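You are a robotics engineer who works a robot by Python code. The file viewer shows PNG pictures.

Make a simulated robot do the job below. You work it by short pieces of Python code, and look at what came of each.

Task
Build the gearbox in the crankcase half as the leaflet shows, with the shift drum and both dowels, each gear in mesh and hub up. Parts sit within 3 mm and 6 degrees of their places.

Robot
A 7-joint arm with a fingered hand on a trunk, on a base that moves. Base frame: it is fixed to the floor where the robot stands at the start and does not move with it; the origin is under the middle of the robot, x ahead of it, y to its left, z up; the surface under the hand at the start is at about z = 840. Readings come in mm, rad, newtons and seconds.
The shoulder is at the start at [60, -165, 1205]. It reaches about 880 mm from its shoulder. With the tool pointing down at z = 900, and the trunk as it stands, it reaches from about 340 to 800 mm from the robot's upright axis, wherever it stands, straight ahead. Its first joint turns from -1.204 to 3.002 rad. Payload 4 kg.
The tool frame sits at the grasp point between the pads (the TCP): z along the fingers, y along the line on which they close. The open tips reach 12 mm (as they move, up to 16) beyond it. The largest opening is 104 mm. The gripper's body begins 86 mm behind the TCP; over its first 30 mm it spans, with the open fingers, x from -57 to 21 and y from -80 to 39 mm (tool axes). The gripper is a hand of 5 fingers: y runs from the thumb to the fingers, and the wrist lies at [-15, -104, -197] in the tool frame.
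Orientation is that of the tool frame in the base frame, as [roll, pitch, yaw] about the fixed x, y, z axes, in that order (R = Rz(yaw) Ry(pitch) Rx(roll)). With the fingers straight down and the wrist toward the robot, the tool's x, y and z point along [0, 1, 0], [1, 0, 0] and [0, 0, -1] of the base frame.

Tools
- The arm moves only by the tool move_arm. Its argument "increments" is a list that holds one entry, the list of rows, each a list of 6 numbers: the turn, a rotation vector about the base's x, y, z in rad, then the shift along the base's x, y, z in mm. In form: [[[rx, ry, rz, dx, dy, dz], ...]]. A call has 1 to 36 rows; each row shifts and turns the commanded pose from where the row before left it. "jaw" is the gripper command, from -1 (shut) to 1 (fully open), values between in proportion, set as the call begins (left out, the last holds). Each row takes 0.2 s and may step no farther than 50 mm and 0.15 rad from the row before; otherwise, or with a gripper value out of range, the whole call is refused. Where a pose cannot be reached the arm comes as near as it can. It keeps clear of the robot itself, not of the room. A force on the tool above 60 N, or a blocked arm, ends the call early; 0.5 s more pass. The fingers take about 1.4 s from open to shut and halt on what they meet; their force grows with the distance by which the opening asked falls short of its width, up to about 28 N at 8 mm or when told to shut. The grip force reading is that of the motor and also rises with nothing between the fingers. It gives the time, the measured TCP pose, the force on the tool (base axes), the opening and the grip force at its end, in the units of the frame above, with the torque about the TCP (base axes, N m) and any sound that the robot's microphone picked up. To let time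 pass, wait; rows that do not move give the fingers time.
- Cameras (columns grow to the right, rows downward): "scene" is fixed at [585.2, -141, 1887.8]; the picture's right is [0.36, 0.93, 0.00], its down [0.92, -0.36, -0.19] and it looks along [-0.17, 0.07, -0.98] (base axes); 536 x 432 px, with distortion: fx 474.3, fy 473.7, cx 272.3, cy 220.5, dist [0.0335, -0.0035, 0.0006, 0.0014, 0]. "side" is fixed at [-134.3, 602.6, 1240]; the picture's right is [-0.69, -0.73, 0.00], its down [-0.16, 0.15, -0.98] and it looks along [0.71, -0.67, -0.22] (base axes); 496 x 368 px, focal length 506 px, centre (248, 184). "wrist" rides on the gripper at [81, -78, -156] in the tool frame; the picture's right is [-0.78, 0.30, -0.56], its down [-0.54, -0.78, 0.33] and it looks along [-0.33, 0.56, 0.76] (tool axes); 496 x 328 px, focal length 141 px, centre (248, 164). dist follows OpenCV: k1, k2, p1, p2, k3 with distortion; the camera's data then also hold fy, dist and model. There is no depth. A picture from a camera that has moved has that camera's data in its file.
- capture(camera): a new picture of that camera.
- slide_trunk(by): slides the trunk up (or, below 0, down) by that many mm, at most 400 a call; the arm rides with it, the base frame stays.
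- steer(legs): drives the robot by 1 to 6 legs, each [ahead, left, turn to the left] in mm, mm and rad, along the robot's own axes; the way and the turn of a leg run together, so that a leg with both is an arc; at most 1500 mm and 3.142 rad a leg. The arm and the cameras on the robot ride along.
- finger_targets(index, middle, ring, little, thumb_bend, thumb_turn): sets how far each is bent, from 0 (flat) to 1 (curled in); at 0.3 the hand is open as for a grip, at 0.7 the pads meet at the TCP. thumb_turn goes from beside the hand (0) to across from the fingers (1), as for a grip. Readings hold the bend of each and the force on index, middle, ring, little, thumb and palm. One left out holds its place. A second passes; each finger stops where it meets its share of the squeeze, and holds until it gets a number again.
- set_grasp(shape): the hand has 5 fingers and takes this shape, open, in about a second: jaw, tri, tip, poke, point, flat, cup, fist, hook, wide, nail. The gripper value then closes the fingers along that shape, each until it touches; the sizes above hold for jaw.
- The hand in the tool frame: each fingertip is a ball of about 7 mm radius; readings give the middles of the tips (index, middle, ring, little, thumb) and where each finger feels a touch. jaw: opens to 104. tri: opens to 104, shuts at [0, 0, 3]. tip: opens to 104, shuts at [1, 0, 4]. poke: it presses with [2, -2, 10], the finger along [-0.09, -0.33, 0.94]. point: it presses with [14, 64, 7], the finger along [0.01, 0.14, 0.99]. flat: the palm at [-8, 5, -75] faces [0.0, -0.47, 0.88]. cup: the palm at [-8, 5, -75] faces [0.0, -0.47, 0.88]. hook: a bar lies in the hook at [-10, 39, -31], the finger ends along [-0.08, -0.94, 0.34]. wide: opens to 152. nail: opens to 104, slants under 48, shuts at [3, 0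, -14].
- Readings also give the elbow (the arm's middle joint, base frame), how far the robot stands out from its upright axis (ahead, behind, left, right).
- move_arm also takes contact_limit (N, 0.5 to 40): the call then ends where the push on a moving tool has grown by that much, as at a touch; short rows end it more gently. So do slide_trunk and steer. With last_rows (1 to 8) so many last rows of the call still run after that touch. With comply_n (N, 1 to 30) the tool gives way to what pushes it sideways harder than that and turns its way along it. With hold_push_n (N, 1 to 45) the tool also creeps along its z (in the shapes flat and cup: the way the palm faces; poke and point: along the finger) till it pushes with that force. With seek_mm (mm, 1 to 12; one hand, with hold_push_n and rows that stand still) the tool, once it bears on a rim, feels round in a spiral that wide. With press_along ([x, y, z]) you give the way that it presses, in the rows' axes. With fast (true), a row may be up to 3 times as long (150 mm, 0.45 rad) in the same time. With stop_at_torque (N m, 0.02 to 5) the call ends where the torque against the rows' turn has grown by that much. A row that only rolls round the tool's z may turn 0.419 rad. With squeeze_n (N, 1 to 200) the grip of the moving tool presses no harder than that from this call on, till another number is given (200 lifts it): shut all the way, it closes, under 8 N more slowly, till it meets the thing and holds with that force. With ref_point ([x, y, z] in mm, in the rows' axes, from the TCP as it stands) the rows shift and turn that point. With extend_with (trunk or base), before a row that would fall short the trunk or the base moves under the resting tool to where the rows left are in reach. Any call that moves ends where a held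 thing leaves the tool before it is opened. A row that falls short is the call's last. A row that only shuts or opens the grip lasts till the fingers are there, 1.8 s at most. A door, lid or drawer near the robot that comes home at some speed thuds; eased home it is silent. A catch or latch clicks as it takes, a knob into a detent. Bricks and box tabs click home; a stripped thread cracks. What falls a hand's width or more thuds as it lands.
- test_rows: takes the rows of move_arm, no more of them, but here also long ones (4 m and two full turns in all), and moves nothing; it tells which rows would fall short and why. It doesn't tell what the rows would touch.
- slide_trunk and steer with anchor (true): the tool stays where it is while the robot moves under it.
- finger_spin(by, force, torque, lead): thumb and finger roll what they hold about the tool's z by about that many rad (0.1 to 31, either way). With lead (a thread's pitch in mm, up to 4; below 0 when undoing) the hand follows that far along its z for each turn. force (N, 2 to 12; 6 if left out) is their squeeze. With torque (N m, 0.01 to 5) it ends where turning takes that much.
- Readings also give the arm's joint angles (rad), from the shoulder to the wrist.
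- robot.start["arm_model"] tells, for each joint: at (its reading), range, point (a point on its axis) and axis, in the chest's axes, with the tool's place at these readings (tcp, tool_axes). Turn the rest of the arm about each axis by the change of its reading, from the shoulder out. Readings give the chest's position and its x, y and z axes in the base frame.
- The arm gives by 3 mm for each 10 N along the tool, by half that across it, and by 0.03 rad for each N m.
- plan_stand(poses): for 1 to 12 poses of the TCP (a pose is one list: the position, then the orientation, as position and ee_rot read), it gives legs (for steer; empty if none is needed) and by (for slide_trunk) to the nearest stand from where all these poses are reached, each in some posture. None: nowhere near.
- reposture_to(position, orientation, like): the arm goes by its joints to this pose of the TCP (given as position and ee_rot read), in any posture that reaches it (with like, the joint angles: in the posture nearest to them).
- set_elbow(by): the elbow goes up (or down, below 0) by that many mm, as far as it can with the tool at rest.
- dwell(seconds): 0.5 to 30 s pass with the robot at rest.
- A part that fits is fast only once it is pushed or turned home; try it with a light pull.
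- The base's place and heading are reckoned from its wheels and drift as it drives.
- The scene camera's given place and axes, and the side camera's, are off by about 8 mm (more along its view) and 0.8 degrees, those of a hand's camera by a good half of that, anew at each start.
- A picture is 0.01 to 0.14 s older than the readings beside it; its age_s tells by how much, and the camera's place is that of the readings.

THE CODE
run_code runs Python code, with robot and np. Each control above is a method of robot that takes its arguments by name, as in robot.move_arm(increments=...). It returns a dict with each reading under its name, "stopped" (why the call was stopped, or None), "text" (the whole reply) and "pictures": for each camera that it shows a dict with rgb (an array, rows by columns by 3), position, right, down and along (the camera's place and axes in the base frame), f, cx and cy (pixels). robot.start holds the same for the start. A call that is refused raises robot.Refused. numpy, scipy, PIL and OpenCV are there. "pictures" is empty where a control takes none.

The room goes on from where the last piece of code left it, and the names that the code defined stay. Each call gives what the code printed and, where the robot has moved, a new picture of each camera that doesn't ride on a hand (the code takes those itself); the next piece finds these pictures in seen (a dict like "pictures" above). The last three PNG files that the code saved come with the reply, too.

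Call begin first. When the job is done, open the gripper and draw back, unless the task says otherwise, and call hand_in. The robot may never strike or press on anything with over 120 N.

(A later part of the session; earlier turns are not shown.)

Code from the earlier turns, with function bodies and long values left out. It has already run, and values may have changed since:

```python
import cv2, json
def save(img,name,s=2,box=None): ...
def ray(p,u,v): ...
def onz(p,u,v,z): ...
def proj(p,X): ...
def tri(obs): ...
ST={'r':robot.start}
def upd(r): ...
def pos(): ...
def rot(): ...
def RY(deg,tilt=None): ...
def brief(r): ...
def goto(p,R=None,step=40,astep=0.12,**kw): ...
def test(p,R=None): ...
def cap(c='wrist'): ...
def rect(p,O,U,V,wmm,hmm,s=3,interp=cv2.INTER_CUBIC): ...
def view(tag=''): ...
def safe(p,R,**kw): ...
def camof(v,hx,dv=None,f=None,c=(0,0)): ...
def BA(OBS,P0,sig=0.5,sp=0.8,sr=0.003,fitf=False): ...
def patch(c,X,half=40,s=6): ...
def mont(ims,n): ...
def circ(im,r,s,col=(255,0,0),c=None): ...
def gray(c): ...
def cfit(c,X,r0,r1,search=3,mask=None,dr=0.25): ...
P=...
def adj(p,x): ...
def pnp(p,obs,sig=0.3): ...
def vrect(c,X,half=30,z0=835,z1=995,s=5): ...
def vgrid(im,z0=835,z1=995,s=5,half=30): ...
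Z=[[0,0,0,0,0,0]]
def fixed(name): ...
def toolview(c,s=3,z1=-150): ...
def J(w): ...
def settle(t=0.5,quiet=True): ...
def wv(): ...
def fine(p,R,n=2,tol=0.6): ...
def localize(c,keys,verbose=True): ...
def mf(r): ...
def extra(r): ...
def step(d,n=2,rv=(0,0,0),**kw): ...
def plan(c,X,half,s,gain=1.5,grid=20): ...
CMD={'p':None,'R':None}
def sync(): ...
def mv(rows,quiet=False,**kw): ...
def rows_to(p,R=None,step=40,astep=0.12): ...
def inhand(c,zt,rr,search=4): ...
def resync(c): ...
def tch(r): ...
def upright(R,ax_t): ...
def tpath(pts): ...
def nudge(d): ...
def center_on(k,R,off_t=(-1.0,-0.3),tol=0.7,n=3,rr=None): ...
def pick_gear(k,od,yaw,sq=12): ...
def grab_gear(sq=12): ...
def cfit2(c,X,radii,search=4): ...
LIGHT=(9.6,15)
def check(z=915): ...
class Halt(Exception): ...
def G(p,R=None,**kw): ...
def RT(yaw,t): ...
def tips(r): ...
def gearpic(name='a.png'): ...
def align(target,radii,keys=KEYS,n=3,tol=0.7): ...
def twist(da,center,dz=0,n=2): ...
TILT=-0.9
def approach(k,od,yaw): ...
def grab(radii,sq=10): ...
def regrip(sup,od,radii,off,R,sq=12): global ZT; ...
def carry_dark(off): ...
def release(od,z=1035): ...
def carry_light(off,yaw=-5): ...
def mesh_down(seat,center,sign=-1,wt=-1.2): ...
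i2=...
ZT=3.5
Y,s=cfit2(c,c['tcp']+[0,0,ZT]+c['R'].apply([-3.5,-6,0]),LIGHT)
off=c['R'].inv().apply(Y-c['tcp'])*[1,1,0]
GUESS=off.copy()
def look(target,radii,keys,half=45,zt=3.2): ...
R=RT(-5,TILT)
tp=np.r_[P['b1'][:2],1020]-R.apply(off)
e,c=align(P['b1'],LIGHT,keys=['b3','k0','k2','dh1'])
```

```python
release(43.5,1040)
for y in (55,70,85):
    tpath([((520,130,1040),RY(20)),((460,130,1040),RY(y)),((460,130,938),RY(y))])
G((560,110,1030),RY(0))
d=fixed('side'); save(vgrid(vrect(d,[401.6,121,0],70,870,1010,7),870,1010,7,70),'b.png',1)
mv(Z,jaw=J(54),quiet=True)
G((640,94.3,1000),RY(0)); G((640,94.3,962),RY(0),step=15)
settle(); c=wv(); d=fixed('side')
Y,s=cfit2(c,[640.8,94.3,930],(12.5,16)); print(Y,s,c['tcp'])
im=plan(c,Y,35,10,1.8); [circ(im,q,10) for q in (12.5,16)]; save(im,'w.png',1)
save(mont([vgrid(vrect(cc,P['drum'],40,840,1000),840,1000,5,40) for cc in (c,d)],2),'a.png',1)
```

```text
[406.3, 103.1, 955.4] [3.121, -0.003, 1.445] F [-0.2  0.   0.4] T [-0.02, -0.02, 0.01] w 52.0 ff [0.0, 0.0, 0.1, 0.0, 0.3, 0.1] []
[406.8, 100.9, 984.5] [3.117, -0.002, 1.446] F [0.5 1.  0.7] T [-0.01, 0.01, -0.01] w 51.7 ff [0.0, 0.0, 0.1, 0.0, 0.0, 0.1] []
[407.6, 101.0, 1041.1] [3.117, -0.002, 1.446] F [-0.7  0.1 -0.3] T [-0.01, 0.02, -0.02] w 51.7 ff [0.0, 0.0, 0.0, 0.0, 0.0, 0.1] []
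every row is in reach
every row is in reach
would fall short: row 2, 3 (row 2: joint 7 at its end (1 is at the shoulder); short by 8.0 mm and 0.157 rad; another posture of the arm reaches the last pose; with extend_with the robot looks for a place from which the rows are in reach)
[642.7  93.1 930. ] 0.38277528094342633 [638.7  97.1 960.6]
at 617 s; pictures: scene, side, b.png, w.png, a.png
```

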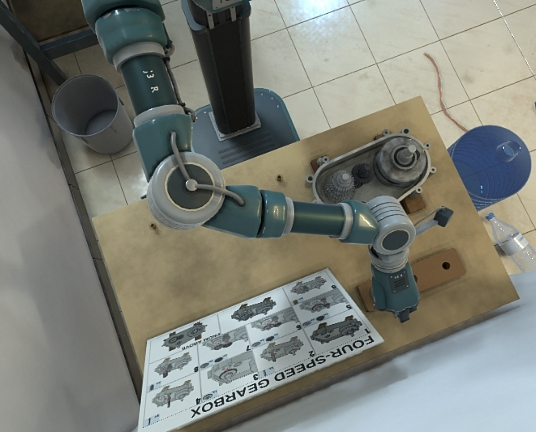

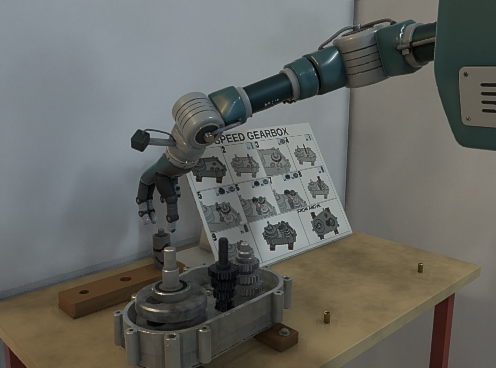

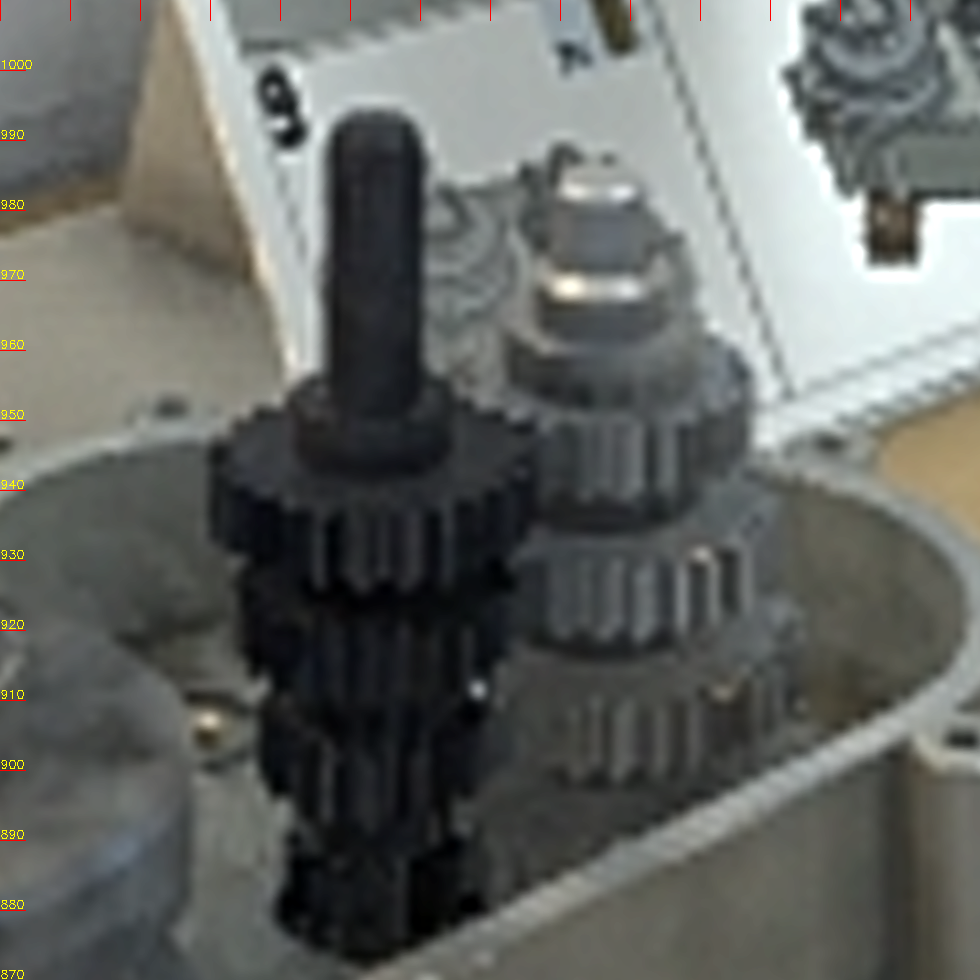

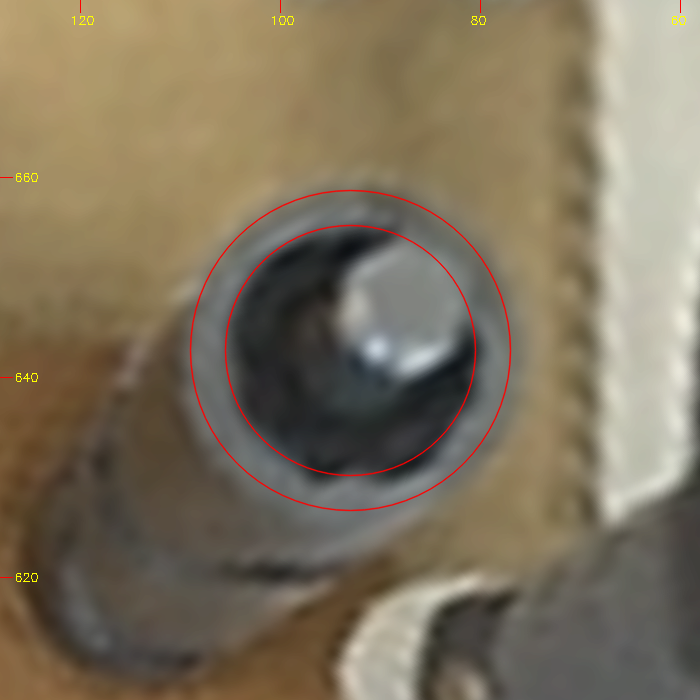

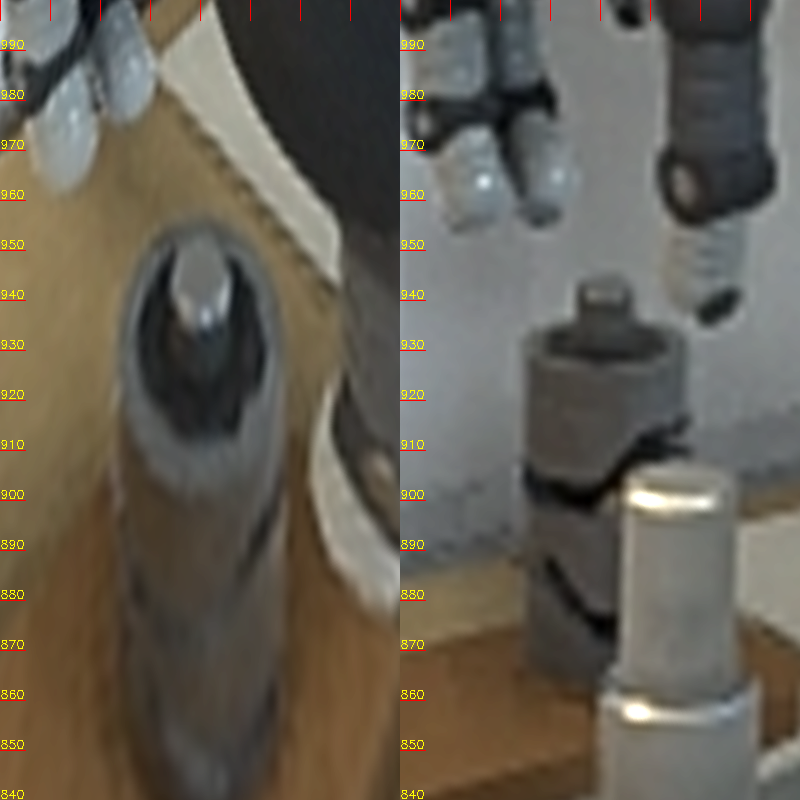

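```python
nudge([2.6,-1.8])
r=mv([[0,0,0,0,0,-10]]*3+[[0,0,0,0,0,-9]],contact_limit=4)
settle(); c=wv(); Y,s=cfit2(c,[641.5,94,931],(12.5,16)); o=c['R'].inv().apply(Y-c['tcp']); print(Y,s,c['tcp'],o)
e=c['R'].apply([o[0]+1.2,o[1]+0.5,0])
if 0.9<np.abs(e).max()<4: nudge(e[:2]*0.8)
r=mv(Z*8,jaw=-1,squeeze_n=18); print(r['fingertips'],tch(r))
settle(); c=wv(); ZG=c['tcp'][2]; print(ZG)
r=mv([[0,0,0,0,0,4]]*3+Z*5,contact_limit=10); print(r['fingertips'],tch(r))
c,i=gearpic(); save(i,'a.png',1)
```

```text
[641.1, 94.6, 920.7] [-3.138, 0.002, 1.57] F [ 0.4 -0.5  1.1] T [-0.01, 0.02, 0.0] w 53.3 ff [0.0, 0.1, 0.0, 0.1, 0.1, 0.1] []
[641.7  92.8 931. ] 0.4030930192861931 [641.1  94.7 921.5] [-2.   0.6 -9.5]
[642.6, 93.2, 922.2] [-3.138, 0.002, 1.57] F [ 0.  -0.2  0.1] T [0.03, -0.02, -0.02] w 26.2 ff [7.2, 10.2, 0.0, 0.1, 16.3, 0.1] []
[[8.7, 18.8, 3.0], [-8.7, 20.3, 3.9], [-25.0, -5.9, -65.2], [-36.5, -6.5, -69.5], [-0.1, -22.0, 3.3]] ['touch: [[6.4, 14.5, 3.1], [-8.3, 16.1, 3.8], -, -, [-1.0, -16.5, 3.5]]']
922.4607684006967
[641.2, 92.1, 934.3] [-3.138, 0.002, 1.57] F [-0.1 -0.3 -2.7] T [0.0, 0.01, -0.03] w 24.8 ff [6.9, 9.7, 0.0, 0.1, 15.3, 0.0] []
[[8.7, 18.8, 3.0], [-8.7, 20.3, 3.9], [-25.1, -3.8, -65.6], [-37.5, -4.7, -71.1], [-0.1, -22.0, 3.3]] ['touch: [[6.1, 14.6, 3.3], [-8.6, 16.3, 3.9], -, -, [-0.1, -16.9, 2.9]]']
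at 626 s; pictures: scene, side, a.png
```

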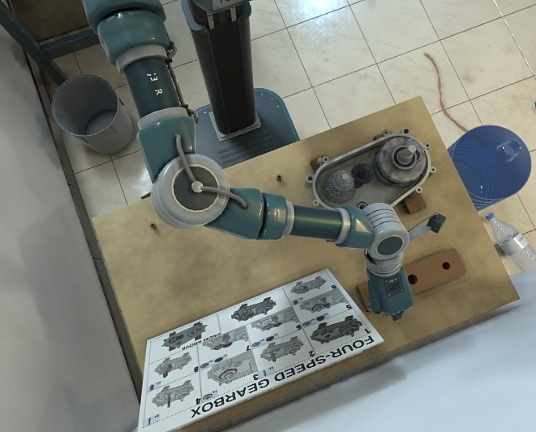

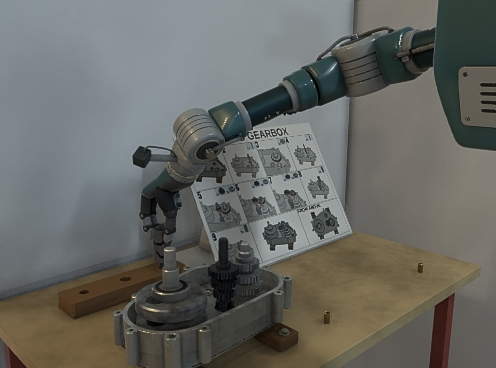

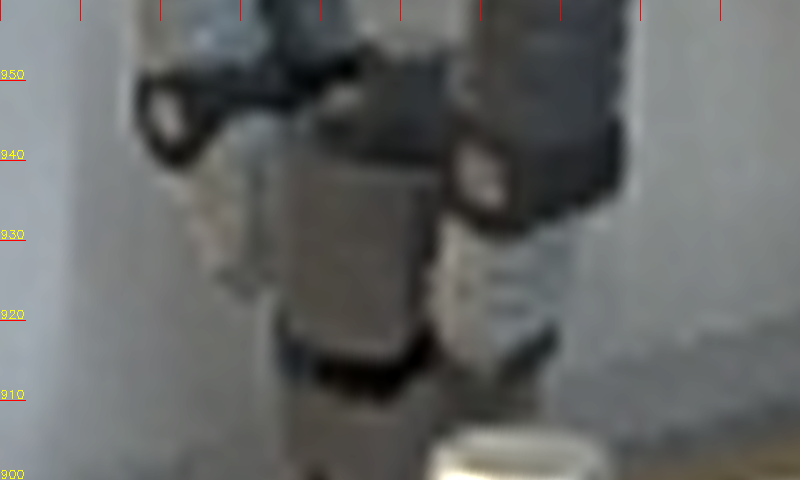

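```python
r=mv([[0,0,0,0,0,5]]*5,contact_limit=8)
sync()
G((641,93,1025),None,step=16)
G((540,125,1025),RY(25),step=18)
d0=fixed('side'); c0=wv(); X0=c0['tcp']
R=RY(65)
tp=np.r_[P['b3'][:2],1025]-R.apply([-1.2,-0.5,0])
G(tp,R,step=16,astep=0.09)
G(tp-[0,0,45],R,step=12,quiet=False)
settle(); c=wv(); d=fixed('side'); s=fixed('scene'); print(c['tcp']); localize(c,['k0','k2','k3','dh1','k1'])
save(mont([vgrid(vrect(cc,X0,40,930,1060),930,1060,5,40) for cc in (c0,d0)],2),'b.png',1)
save(mont([vgrid(vrect(cc,P['b3'],40,870,1020),870,1020,5,40) for cc in (c,d,s)],3),'a.png',1.2)
```

```text
[642.2, 92.9, 959.7] [-3.138, 0.001, 1.57] F [ 0.   0.  -2.6] T [0.03, -0.02, 0.02] w 24.8 ff [6.8, 9.7, 0.0, 0.0, 15.4, 0.0] []
[458.7, 130.3, 979.3] [-3.139, 0.0, 2.702] F [-1.1  0.2 -2.3] T [-0.02, 0.0, 0.01] w 24.9 ff [6.0, 9.8, 0.0, 0.0, 15.5, 0.0] []
[458.8 130.7 978.9]
   k0 [0.3 0.2] 0.326
   k2 [-10.7  -5.8] 0.197
   k3 [1.8 1.7] 0.052
   dh1 [0.3 0.7] 0.318
   k1 [0.4 0.3] 0.186
at 635 s; pictures: scene, side, b.png, a.png
```

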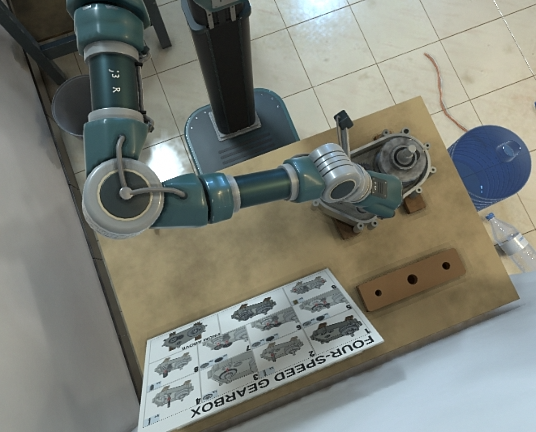

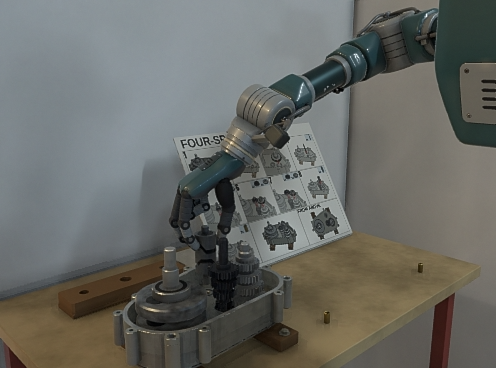

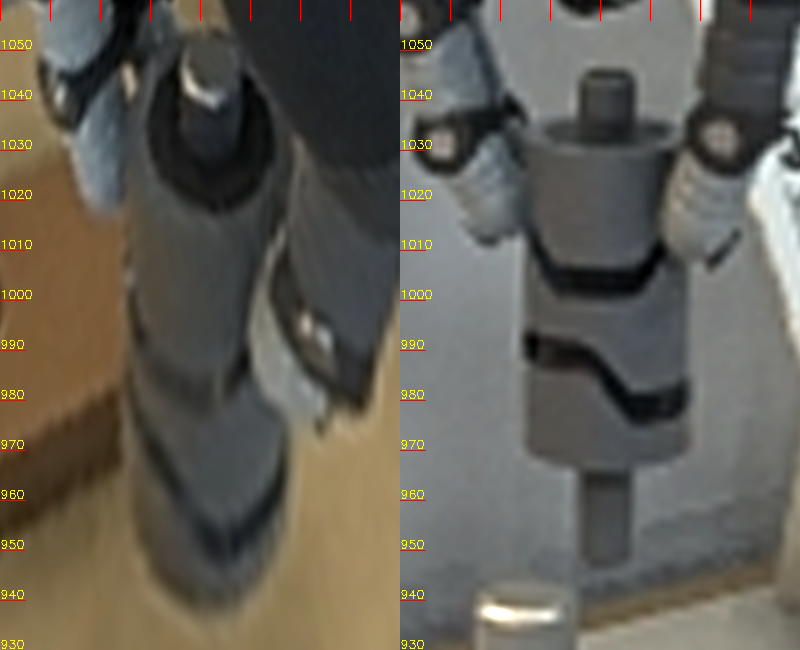

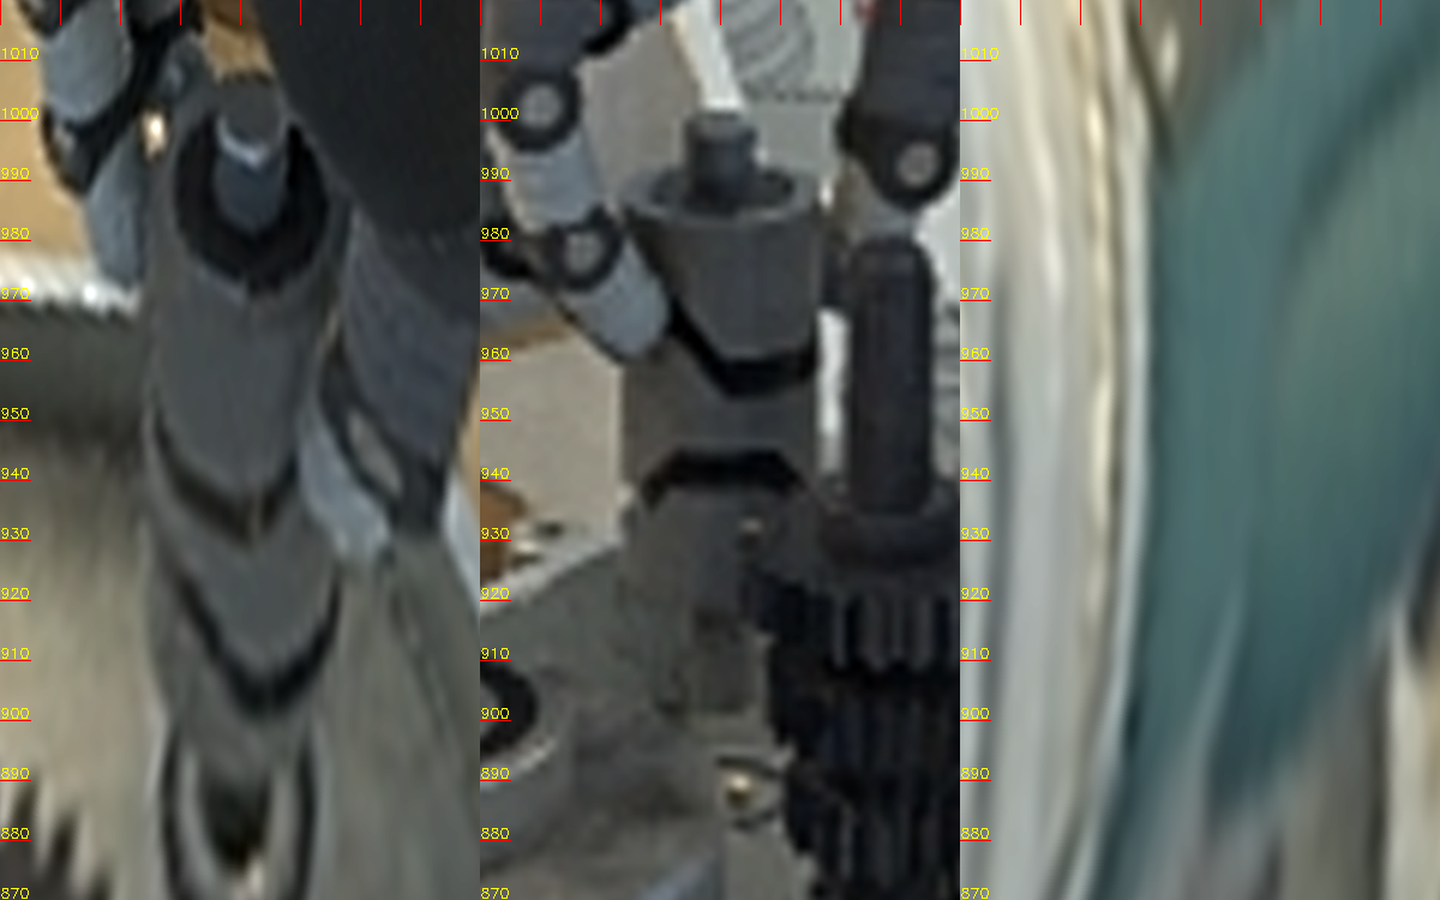

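```python
nudge([-0.8,0.7])
r=mv([[0,0,0,0,0,-2]]*21,contact_limit=5)
r=settle(quiet=False)
c=wv(); d=fixed('side'); print(c['tcp'])
save(mont([vgrid(vrect(cc,P['b3'],40,870,1020),870,1020,5,40) for cc in (c,d)],2),'a.png',1.3)
```

```text
[457.4, 131.6, 941.8] [-3.139, -0.002, 2.703] F [ 0.4  1.1 -1.5] T [0.0, 0.0, -0.02] w 25.0 ff [8.8, 11.7, 0.0, 0.0, 17.2, 0.0] ['stopped in row 21: the force on the tool changed by as much as was asked; the commanded pose now lies on the r']
time=640.7 position=[457.3, 131.6, 941.8] ee_rot=[-3.141, -0.002, 2.703] ft_force=[0.9, 1.0, -1.2] ft_torque=[-0.04, 0.0, 0.02] grip_width=25.0 gripper_force=18.3 finger forces=[8.9, 11.7, 0.0, 0.1, 17.0, 0.1] 
   > mean force: [0.01, -0.13, -1.99]
   > touch: [[4.7, 15.0, 3.9], [-6.9, 15.4, 4.4], -, -, [-1.0, -16.4, 3.3]]
[457.6 131.6 941.9]
at 641 s; pictures: scene, side, a.png
```

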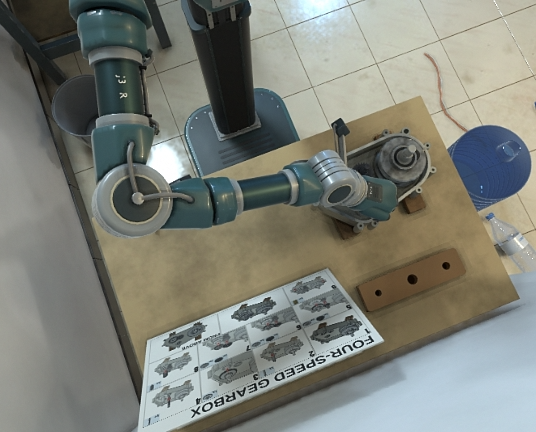

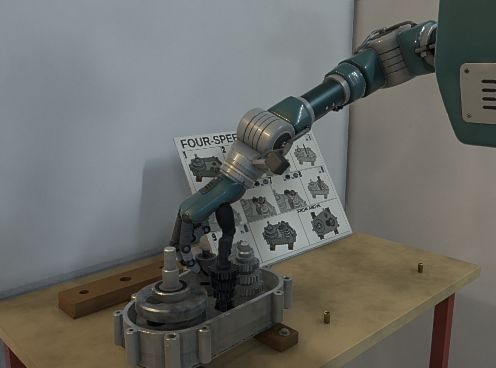

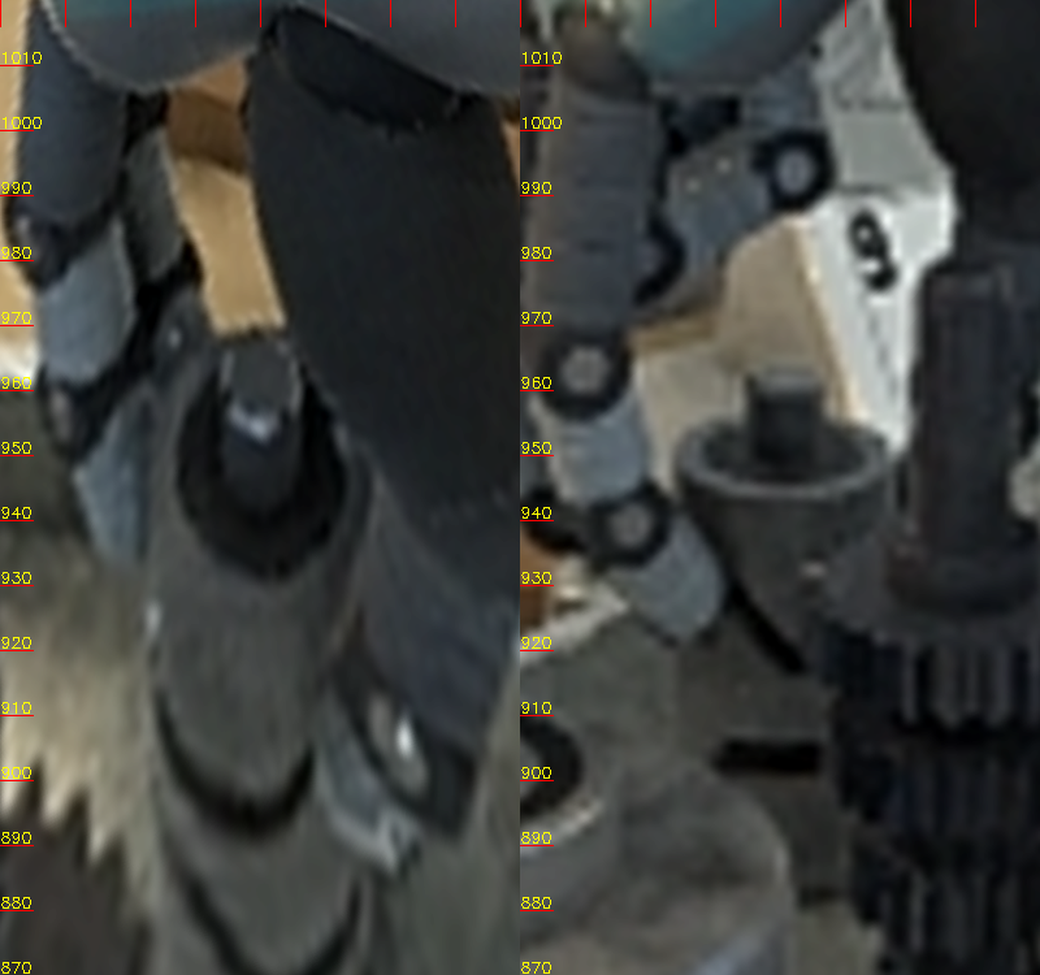

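```python
for i in range(5):
    r=step([0,0,-1])
    if mf(r)[2]>4: break
step([0,0,1.5])
release(33,1040)
G((440,60,1040),RY(0))
settle(); c=wv(); d=fixed('side')
save(mont([vgrid(vrect(cc,P['b3'],40,870,1020),870,1020,5,40) for cc in (c,d)],2),'a.png',1.3)
save(c['rgb'],'w.png',4,(0,60,300,328))
```

```text
[457.4, 131.9, 941.6] [0.1 0.3 0.1] 25.0 []
[457.2, 131.7, 941.4] [0.5 0.1 2.4] 25.0 []
[457.7, 131.6, 941.3] [ 0.3 -0.1  4.8] 24.5 []
[457.4, 131.6, 941.5] [0.2 0.3 2.7] 24.5 []
[458.2, 131.5, 940.8] [-3.14, 0.002, 2.704] F [ 0.1  0.1 -0.2] T [0.0, 0.03, 0.0] w 40.1 ff [0.0, 0.0, 0.1, 0.1, 0.0, 0.0] []
[458.6, 132.0, 969.1] [-3.138, 0.0, 2.702] F [ 0.   0.5 -0.2] T [0.02, -0.02, -0.02] w 40.1 ff [0.0, 0.1, 0.0, 0.1, 0.0, 0.1] []
[458.5, 130.7, 1039.3] [-3.14, 0.0, 2.703] F [ 1.1 -0.2 -0.4] T [-0.02, 0.03, 0.01] w 40.1 ff [0.1, 0.0, 0.0, 0.0, 0.1, 0.0] []
at 655 s; pictures: scene, side, a.png, w.png
```

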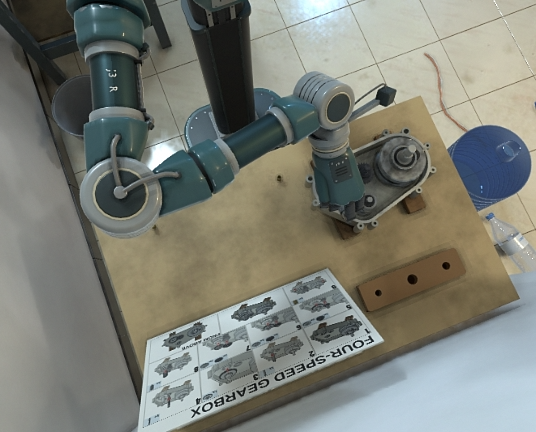

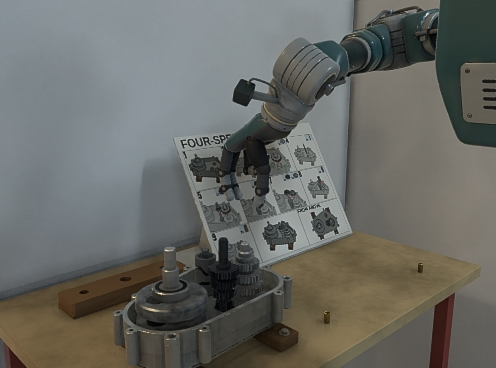

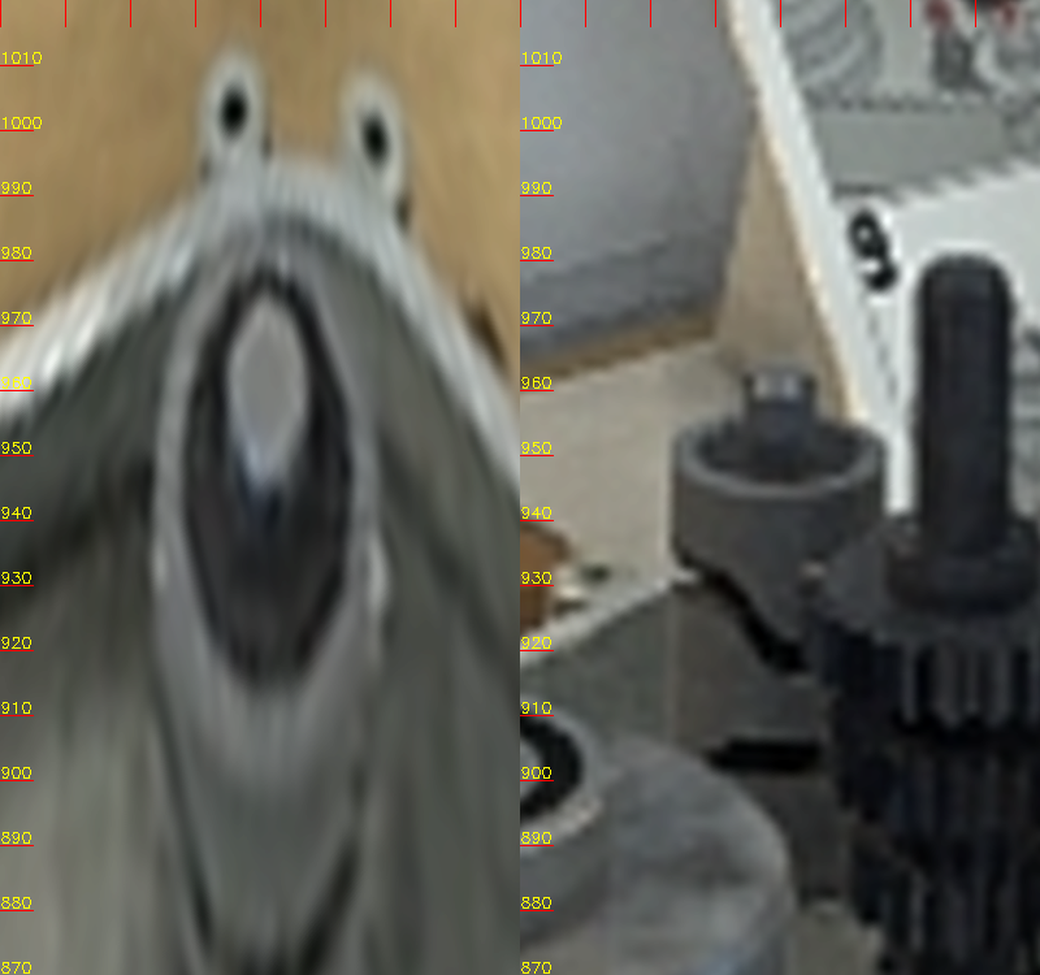

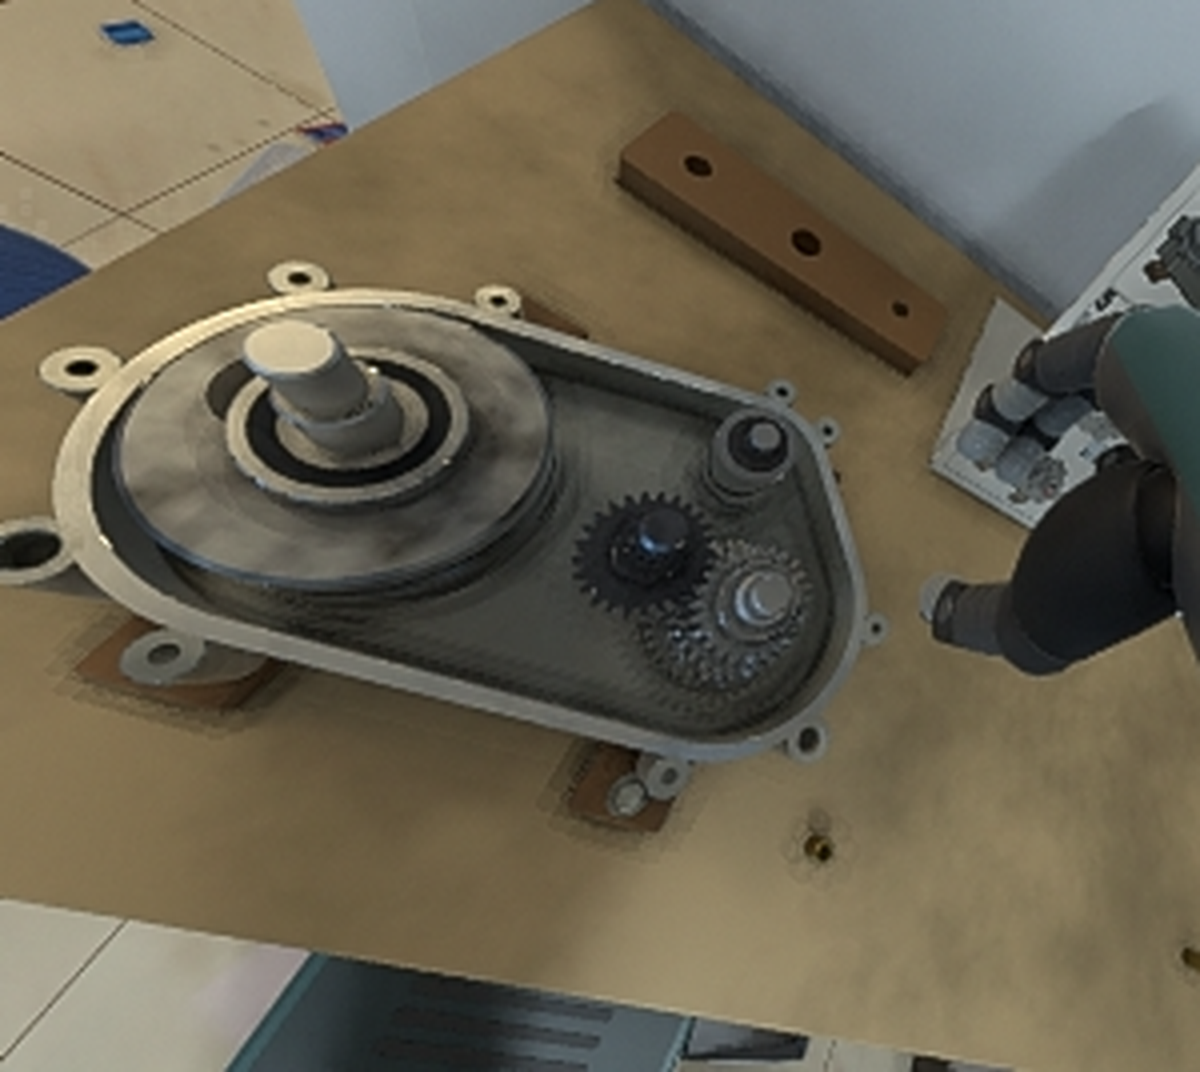

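```python
G((380,-20,1030),RY(-35))
upd(robot.set_grasp(shape='tip')); r=mv(Z*2,jaw=J(24)); print(r['fingertips'])
sync()
R=RY(-35)
G((323,-8.5,930),R,step=25); G((323,-8.5,878),R,step=12)
def dowel_look(k,zt=855,show=True):
    settle(); c=wv()
    Y,s=cfit2(c,[P[k][0],P[k][1],zt],(3.4,5),search=3.5)
    o=c['R'].inv().apply(Y-c['tcp']); print('dowel',Y,round(s,2),'tcp',c['tcp'],'tool',o,ST['r']['fingertips'][0],ST['r']['fingertips'][4])
    if show:
        im=plan(c,Y,30,12,1.7); [circ(im,q,12) for q in (5,)]; save(im,'w.png',1)
        d=fixed('side'); save(vgrid(vrect(d,P[k],40,830,900,10),830,900,10,40),'a.png',1)
    return c,Y,o
c,Y,o=dowel_look('dA')
```

```text
[379.4, -16.8, 1032.1] [3.137, 0.003, 0.962] F [0.1 0.1 0. ] T [0.02, 0.01, -0.01] w 24.2 ff [0.0, 0.1, 0.0, 0.0, 0.1, 0.1] []
[[1.6, 17.6, 4.2], [-8.5, -3.7, -47.1], [-24.1, -6.5, -55.0], [-37.0, -7.5, -61.7], [0.0, -18.0, 2.7]]
dowel [322.9  -9.  855. ] 0.59 tcp [323.9  -9.8 877.4] tool [-0.  -1.2 22.4] [0.8, 17.8, 3.7] [0.2, -19.9, 2.8]
at 664 s; pictures: scene, side, w.png, a.png
```

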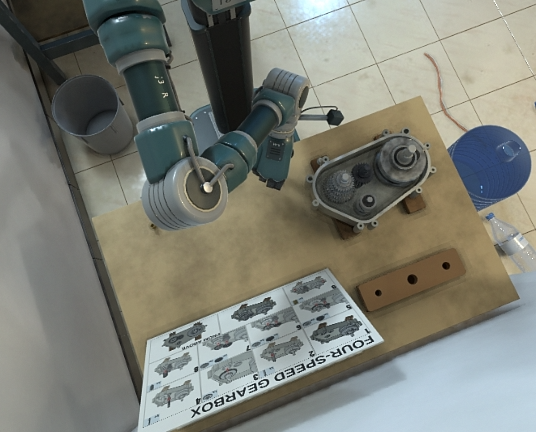

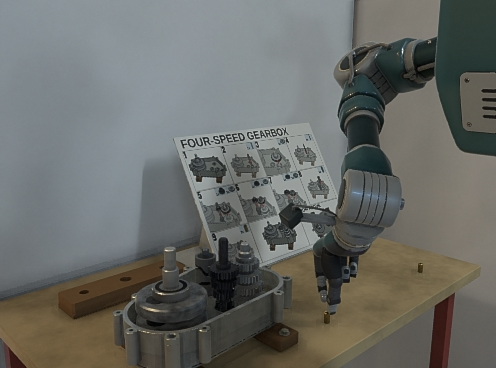

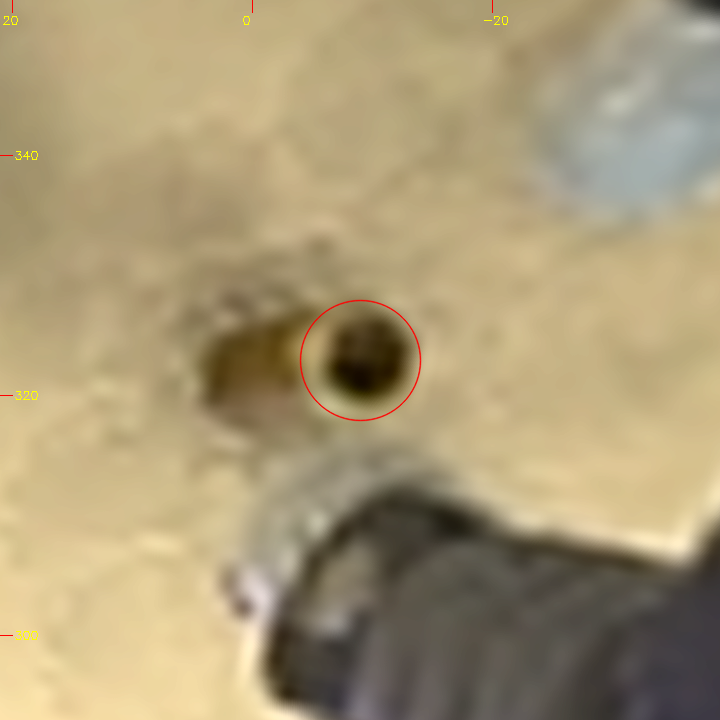

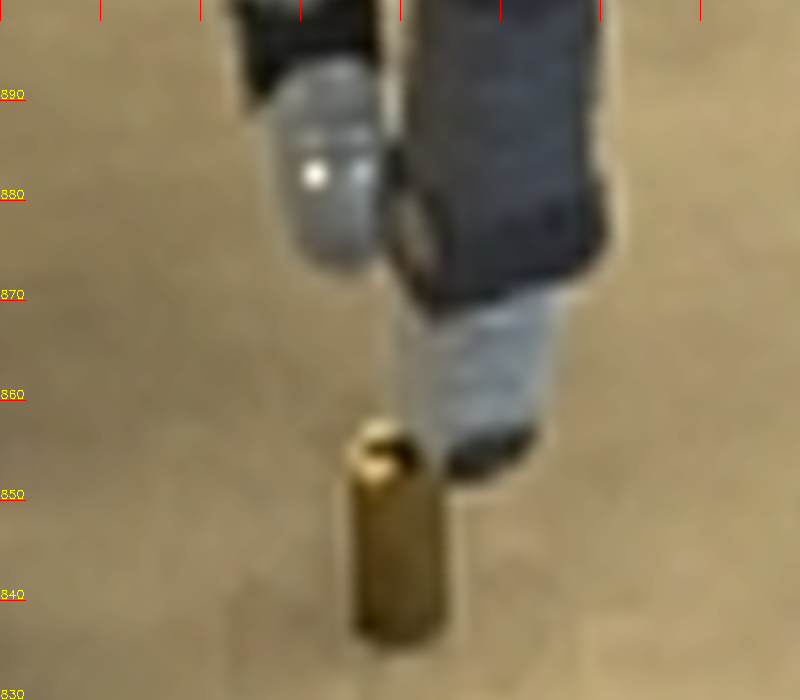

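```python
r=mv([[0,0,0,0,0,-5.2]]*4+Z,contact_limit=2.5)
c,Y,o=dowel_look('dA')
```

```text
[323.3, -10.5, 856.4] [-3.14, -0.007, 0.964] F [ 0.  -0.7 -0.3] T [0.0, 0.0, 0.0] w 24.4 ff [0.0, 0.0, 0.0, 0.0, 0.0, 0.0] []
dowel [322.   -7.7 855. ] 0.59 tcp [322.5  -8.9 856.2] tool [ 0.7 -1.1  1.2] [0.8, 17.8, 3.7] [0.2, -19.9, 2.8]
at 665 s; pictures: scene, side, w.png, a.png
```

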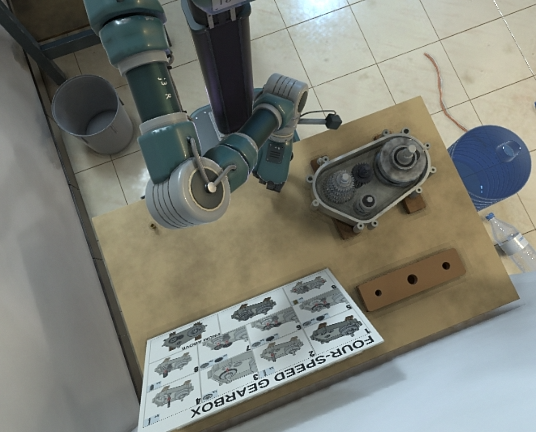

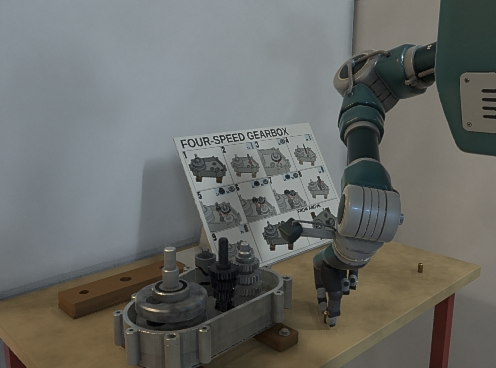

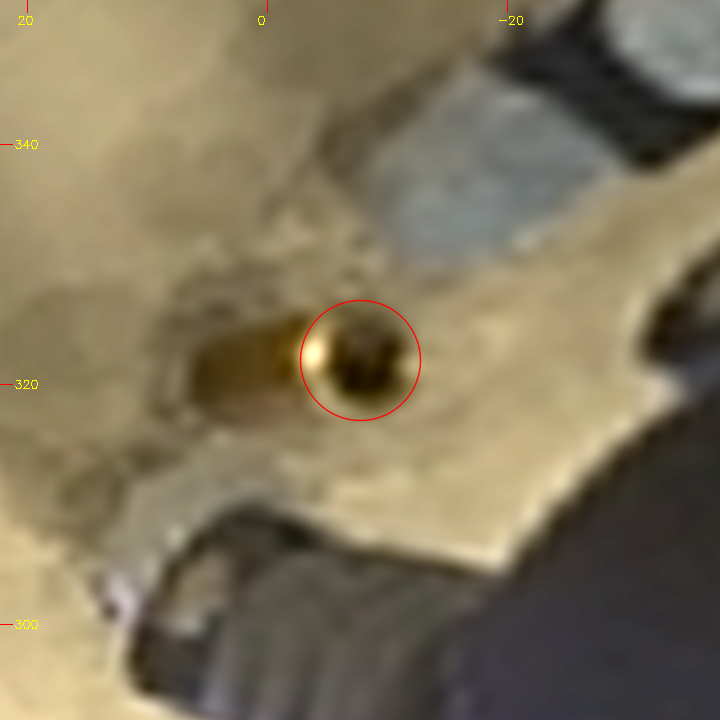

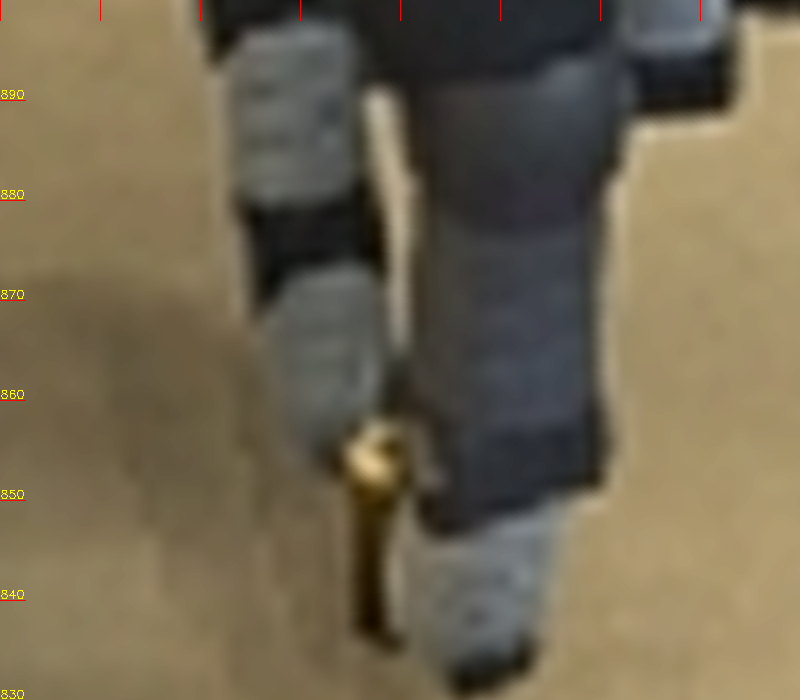

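```python
r=mv(Z*6,jaw=-1,squeeze_n=4); print(r['fingertips'][0],r['fingertips'][4],tch(r))
r=mv(Z*3); print(r['fingertips'][0],r['fingertips'][4],tch(r))
r=mv([[0,0,0,0,0,3]]*3+Z*3); print(r['fingertips'][0],r['fingertips'][4],tch(r))
c=wv(); d=fixed('side')
save(mont([vgrid(vrect(cc,c['tcp'],30,830,890,12),830,890,12,30) for cc in (c,d)],2),'a.png',1)
```

```text
[323.3, -10.3, 856.6] [-3.14, -0.007, 0.964] F [-0.2  0.1  0.4] T [0.02, -0.02, 0.0] w 4.8 ff [4.6, 0.1, 0.1, 0.1, 4.6, 0.0] []
[1.3, 9.3, 4.2] [0.0, -10.0, 3.4] ['touch: [[0.4, 5.6, 4.4], -, -, -, [0.9, -4.9, 3.1]]']
[323.3, -10.3, 856.6] [-3.14, -0.007, 0.964] F [ 0.  -0.2  0.3] T [0.0, -0.02, 0.03] w 4.8 ff [4.6, 0.0, 0.0, 0.0, 4.6, 0.0] []
[1.3, 9.3, 4.2] [0.0, -10.0, 3.4] ['touch: [[0.7, 5.4, 3.9], -, -, -, [1.3, -5.6, 3.0]]']
[324.3, -9.5, 866.1] [-3.14, -0.007, 0.964] F [-0.1  0.   0.1] T [0.0, -0.02, -0.01] w 4.8 ff [4.6, 0.1, 0.0, 0.0, 4.6, 0.0] []
[1.3, 9.3, 4.2] [0.0, -10.0, 3.4] ['touch: [[1.2, 5.2, 3.4], -, -, -, [1.0, -5.4, 3.7]]']
at 670 s; pictures: scene, side, a.png
```

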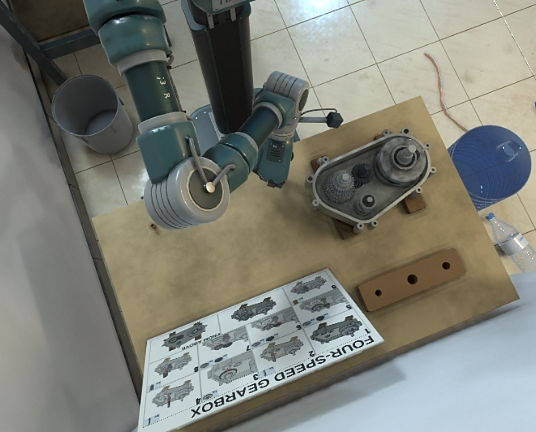

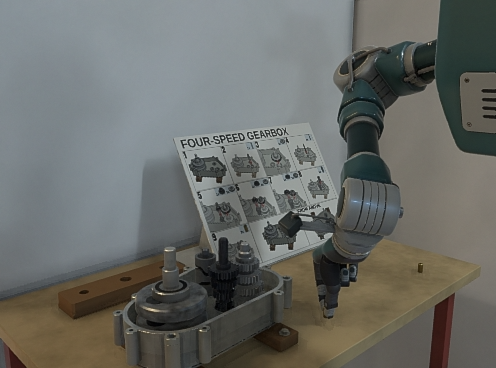

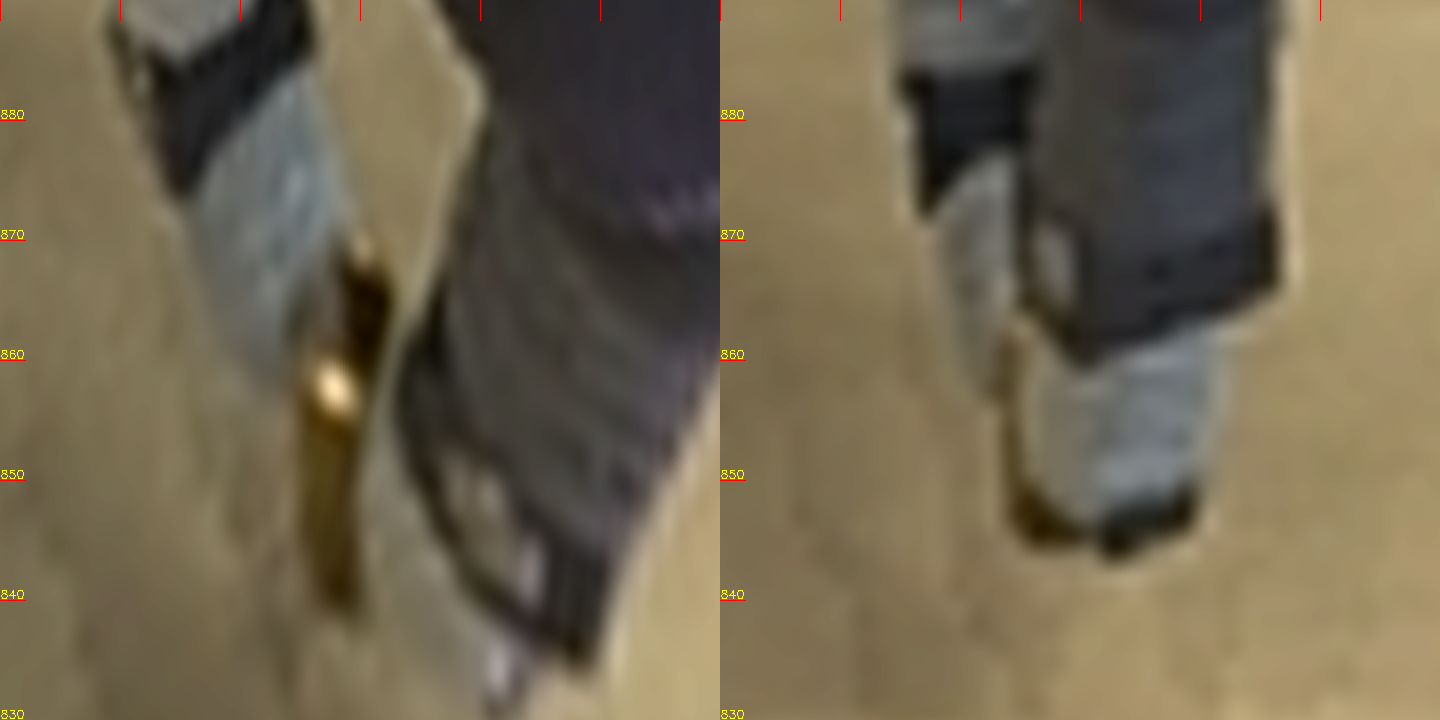

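```python
DOFF=np.array([0.5,-0.4,0]); DZ=-1.3
sync()
G((325,-8,950),None,step=17)
R=RY(20)
tp=np.r_[P['dh1'][:2],950]-R.apply(DOFF)
tpath([(tp,R),(tp-[0,0,25],R)])
G(tp,R,step=14,astep=0.1)
G(tp-[0,0,9],R,step=5)
def hole_look(k,keys):
    settle(); c=wv(); offs=localize(c,keys,False); o=np.median(offs,axis=0)
    X=c['tcp']+c['R'].apply(DOFF)
    Y,s=cfit2(c,X+[0,0,DZ],(3.4,),search=2)
    print('tcp',c['tcp'],'offs',np.round(offs,1).tolist(),'\n model ERR',X[:2]-o-P[k][:2],' seen ERR',Y[:2]-o-P[k][:2],round(s,2),c['R'].inv().apply(Y-c['tcp']))
    d=fixed('side'); sc=fixed('scene')
    c2=dict(c); c2['position']=c['position']-np.r_[o,0]
    ims=[vgrid(vrect(cc,P[k],25,900,960,12),900,960,12,25) for cc in (c2,d)]
    for im in ims: cv2.line(im,(300,0),(300,720),(0,255,0),1)
    save(mont(ims,2),'a.png',1)
    return X[:2]-o-P[k][:2],c
e,c=hole_look('dh1',['k0','k2','k1'])
```

```text
every row is in reach
tcp [365.3  43.8 941. ] offs [[0.7, -0.1], [1.1, -0.0], [3.5, -1.5]] 
 model ERR [-1.4  0.2]  seen ERR [-1.4  0.7] 0.57 [ 1.  -0.2  1.3]
at 675 s; pictures: scene, side, a.png
```

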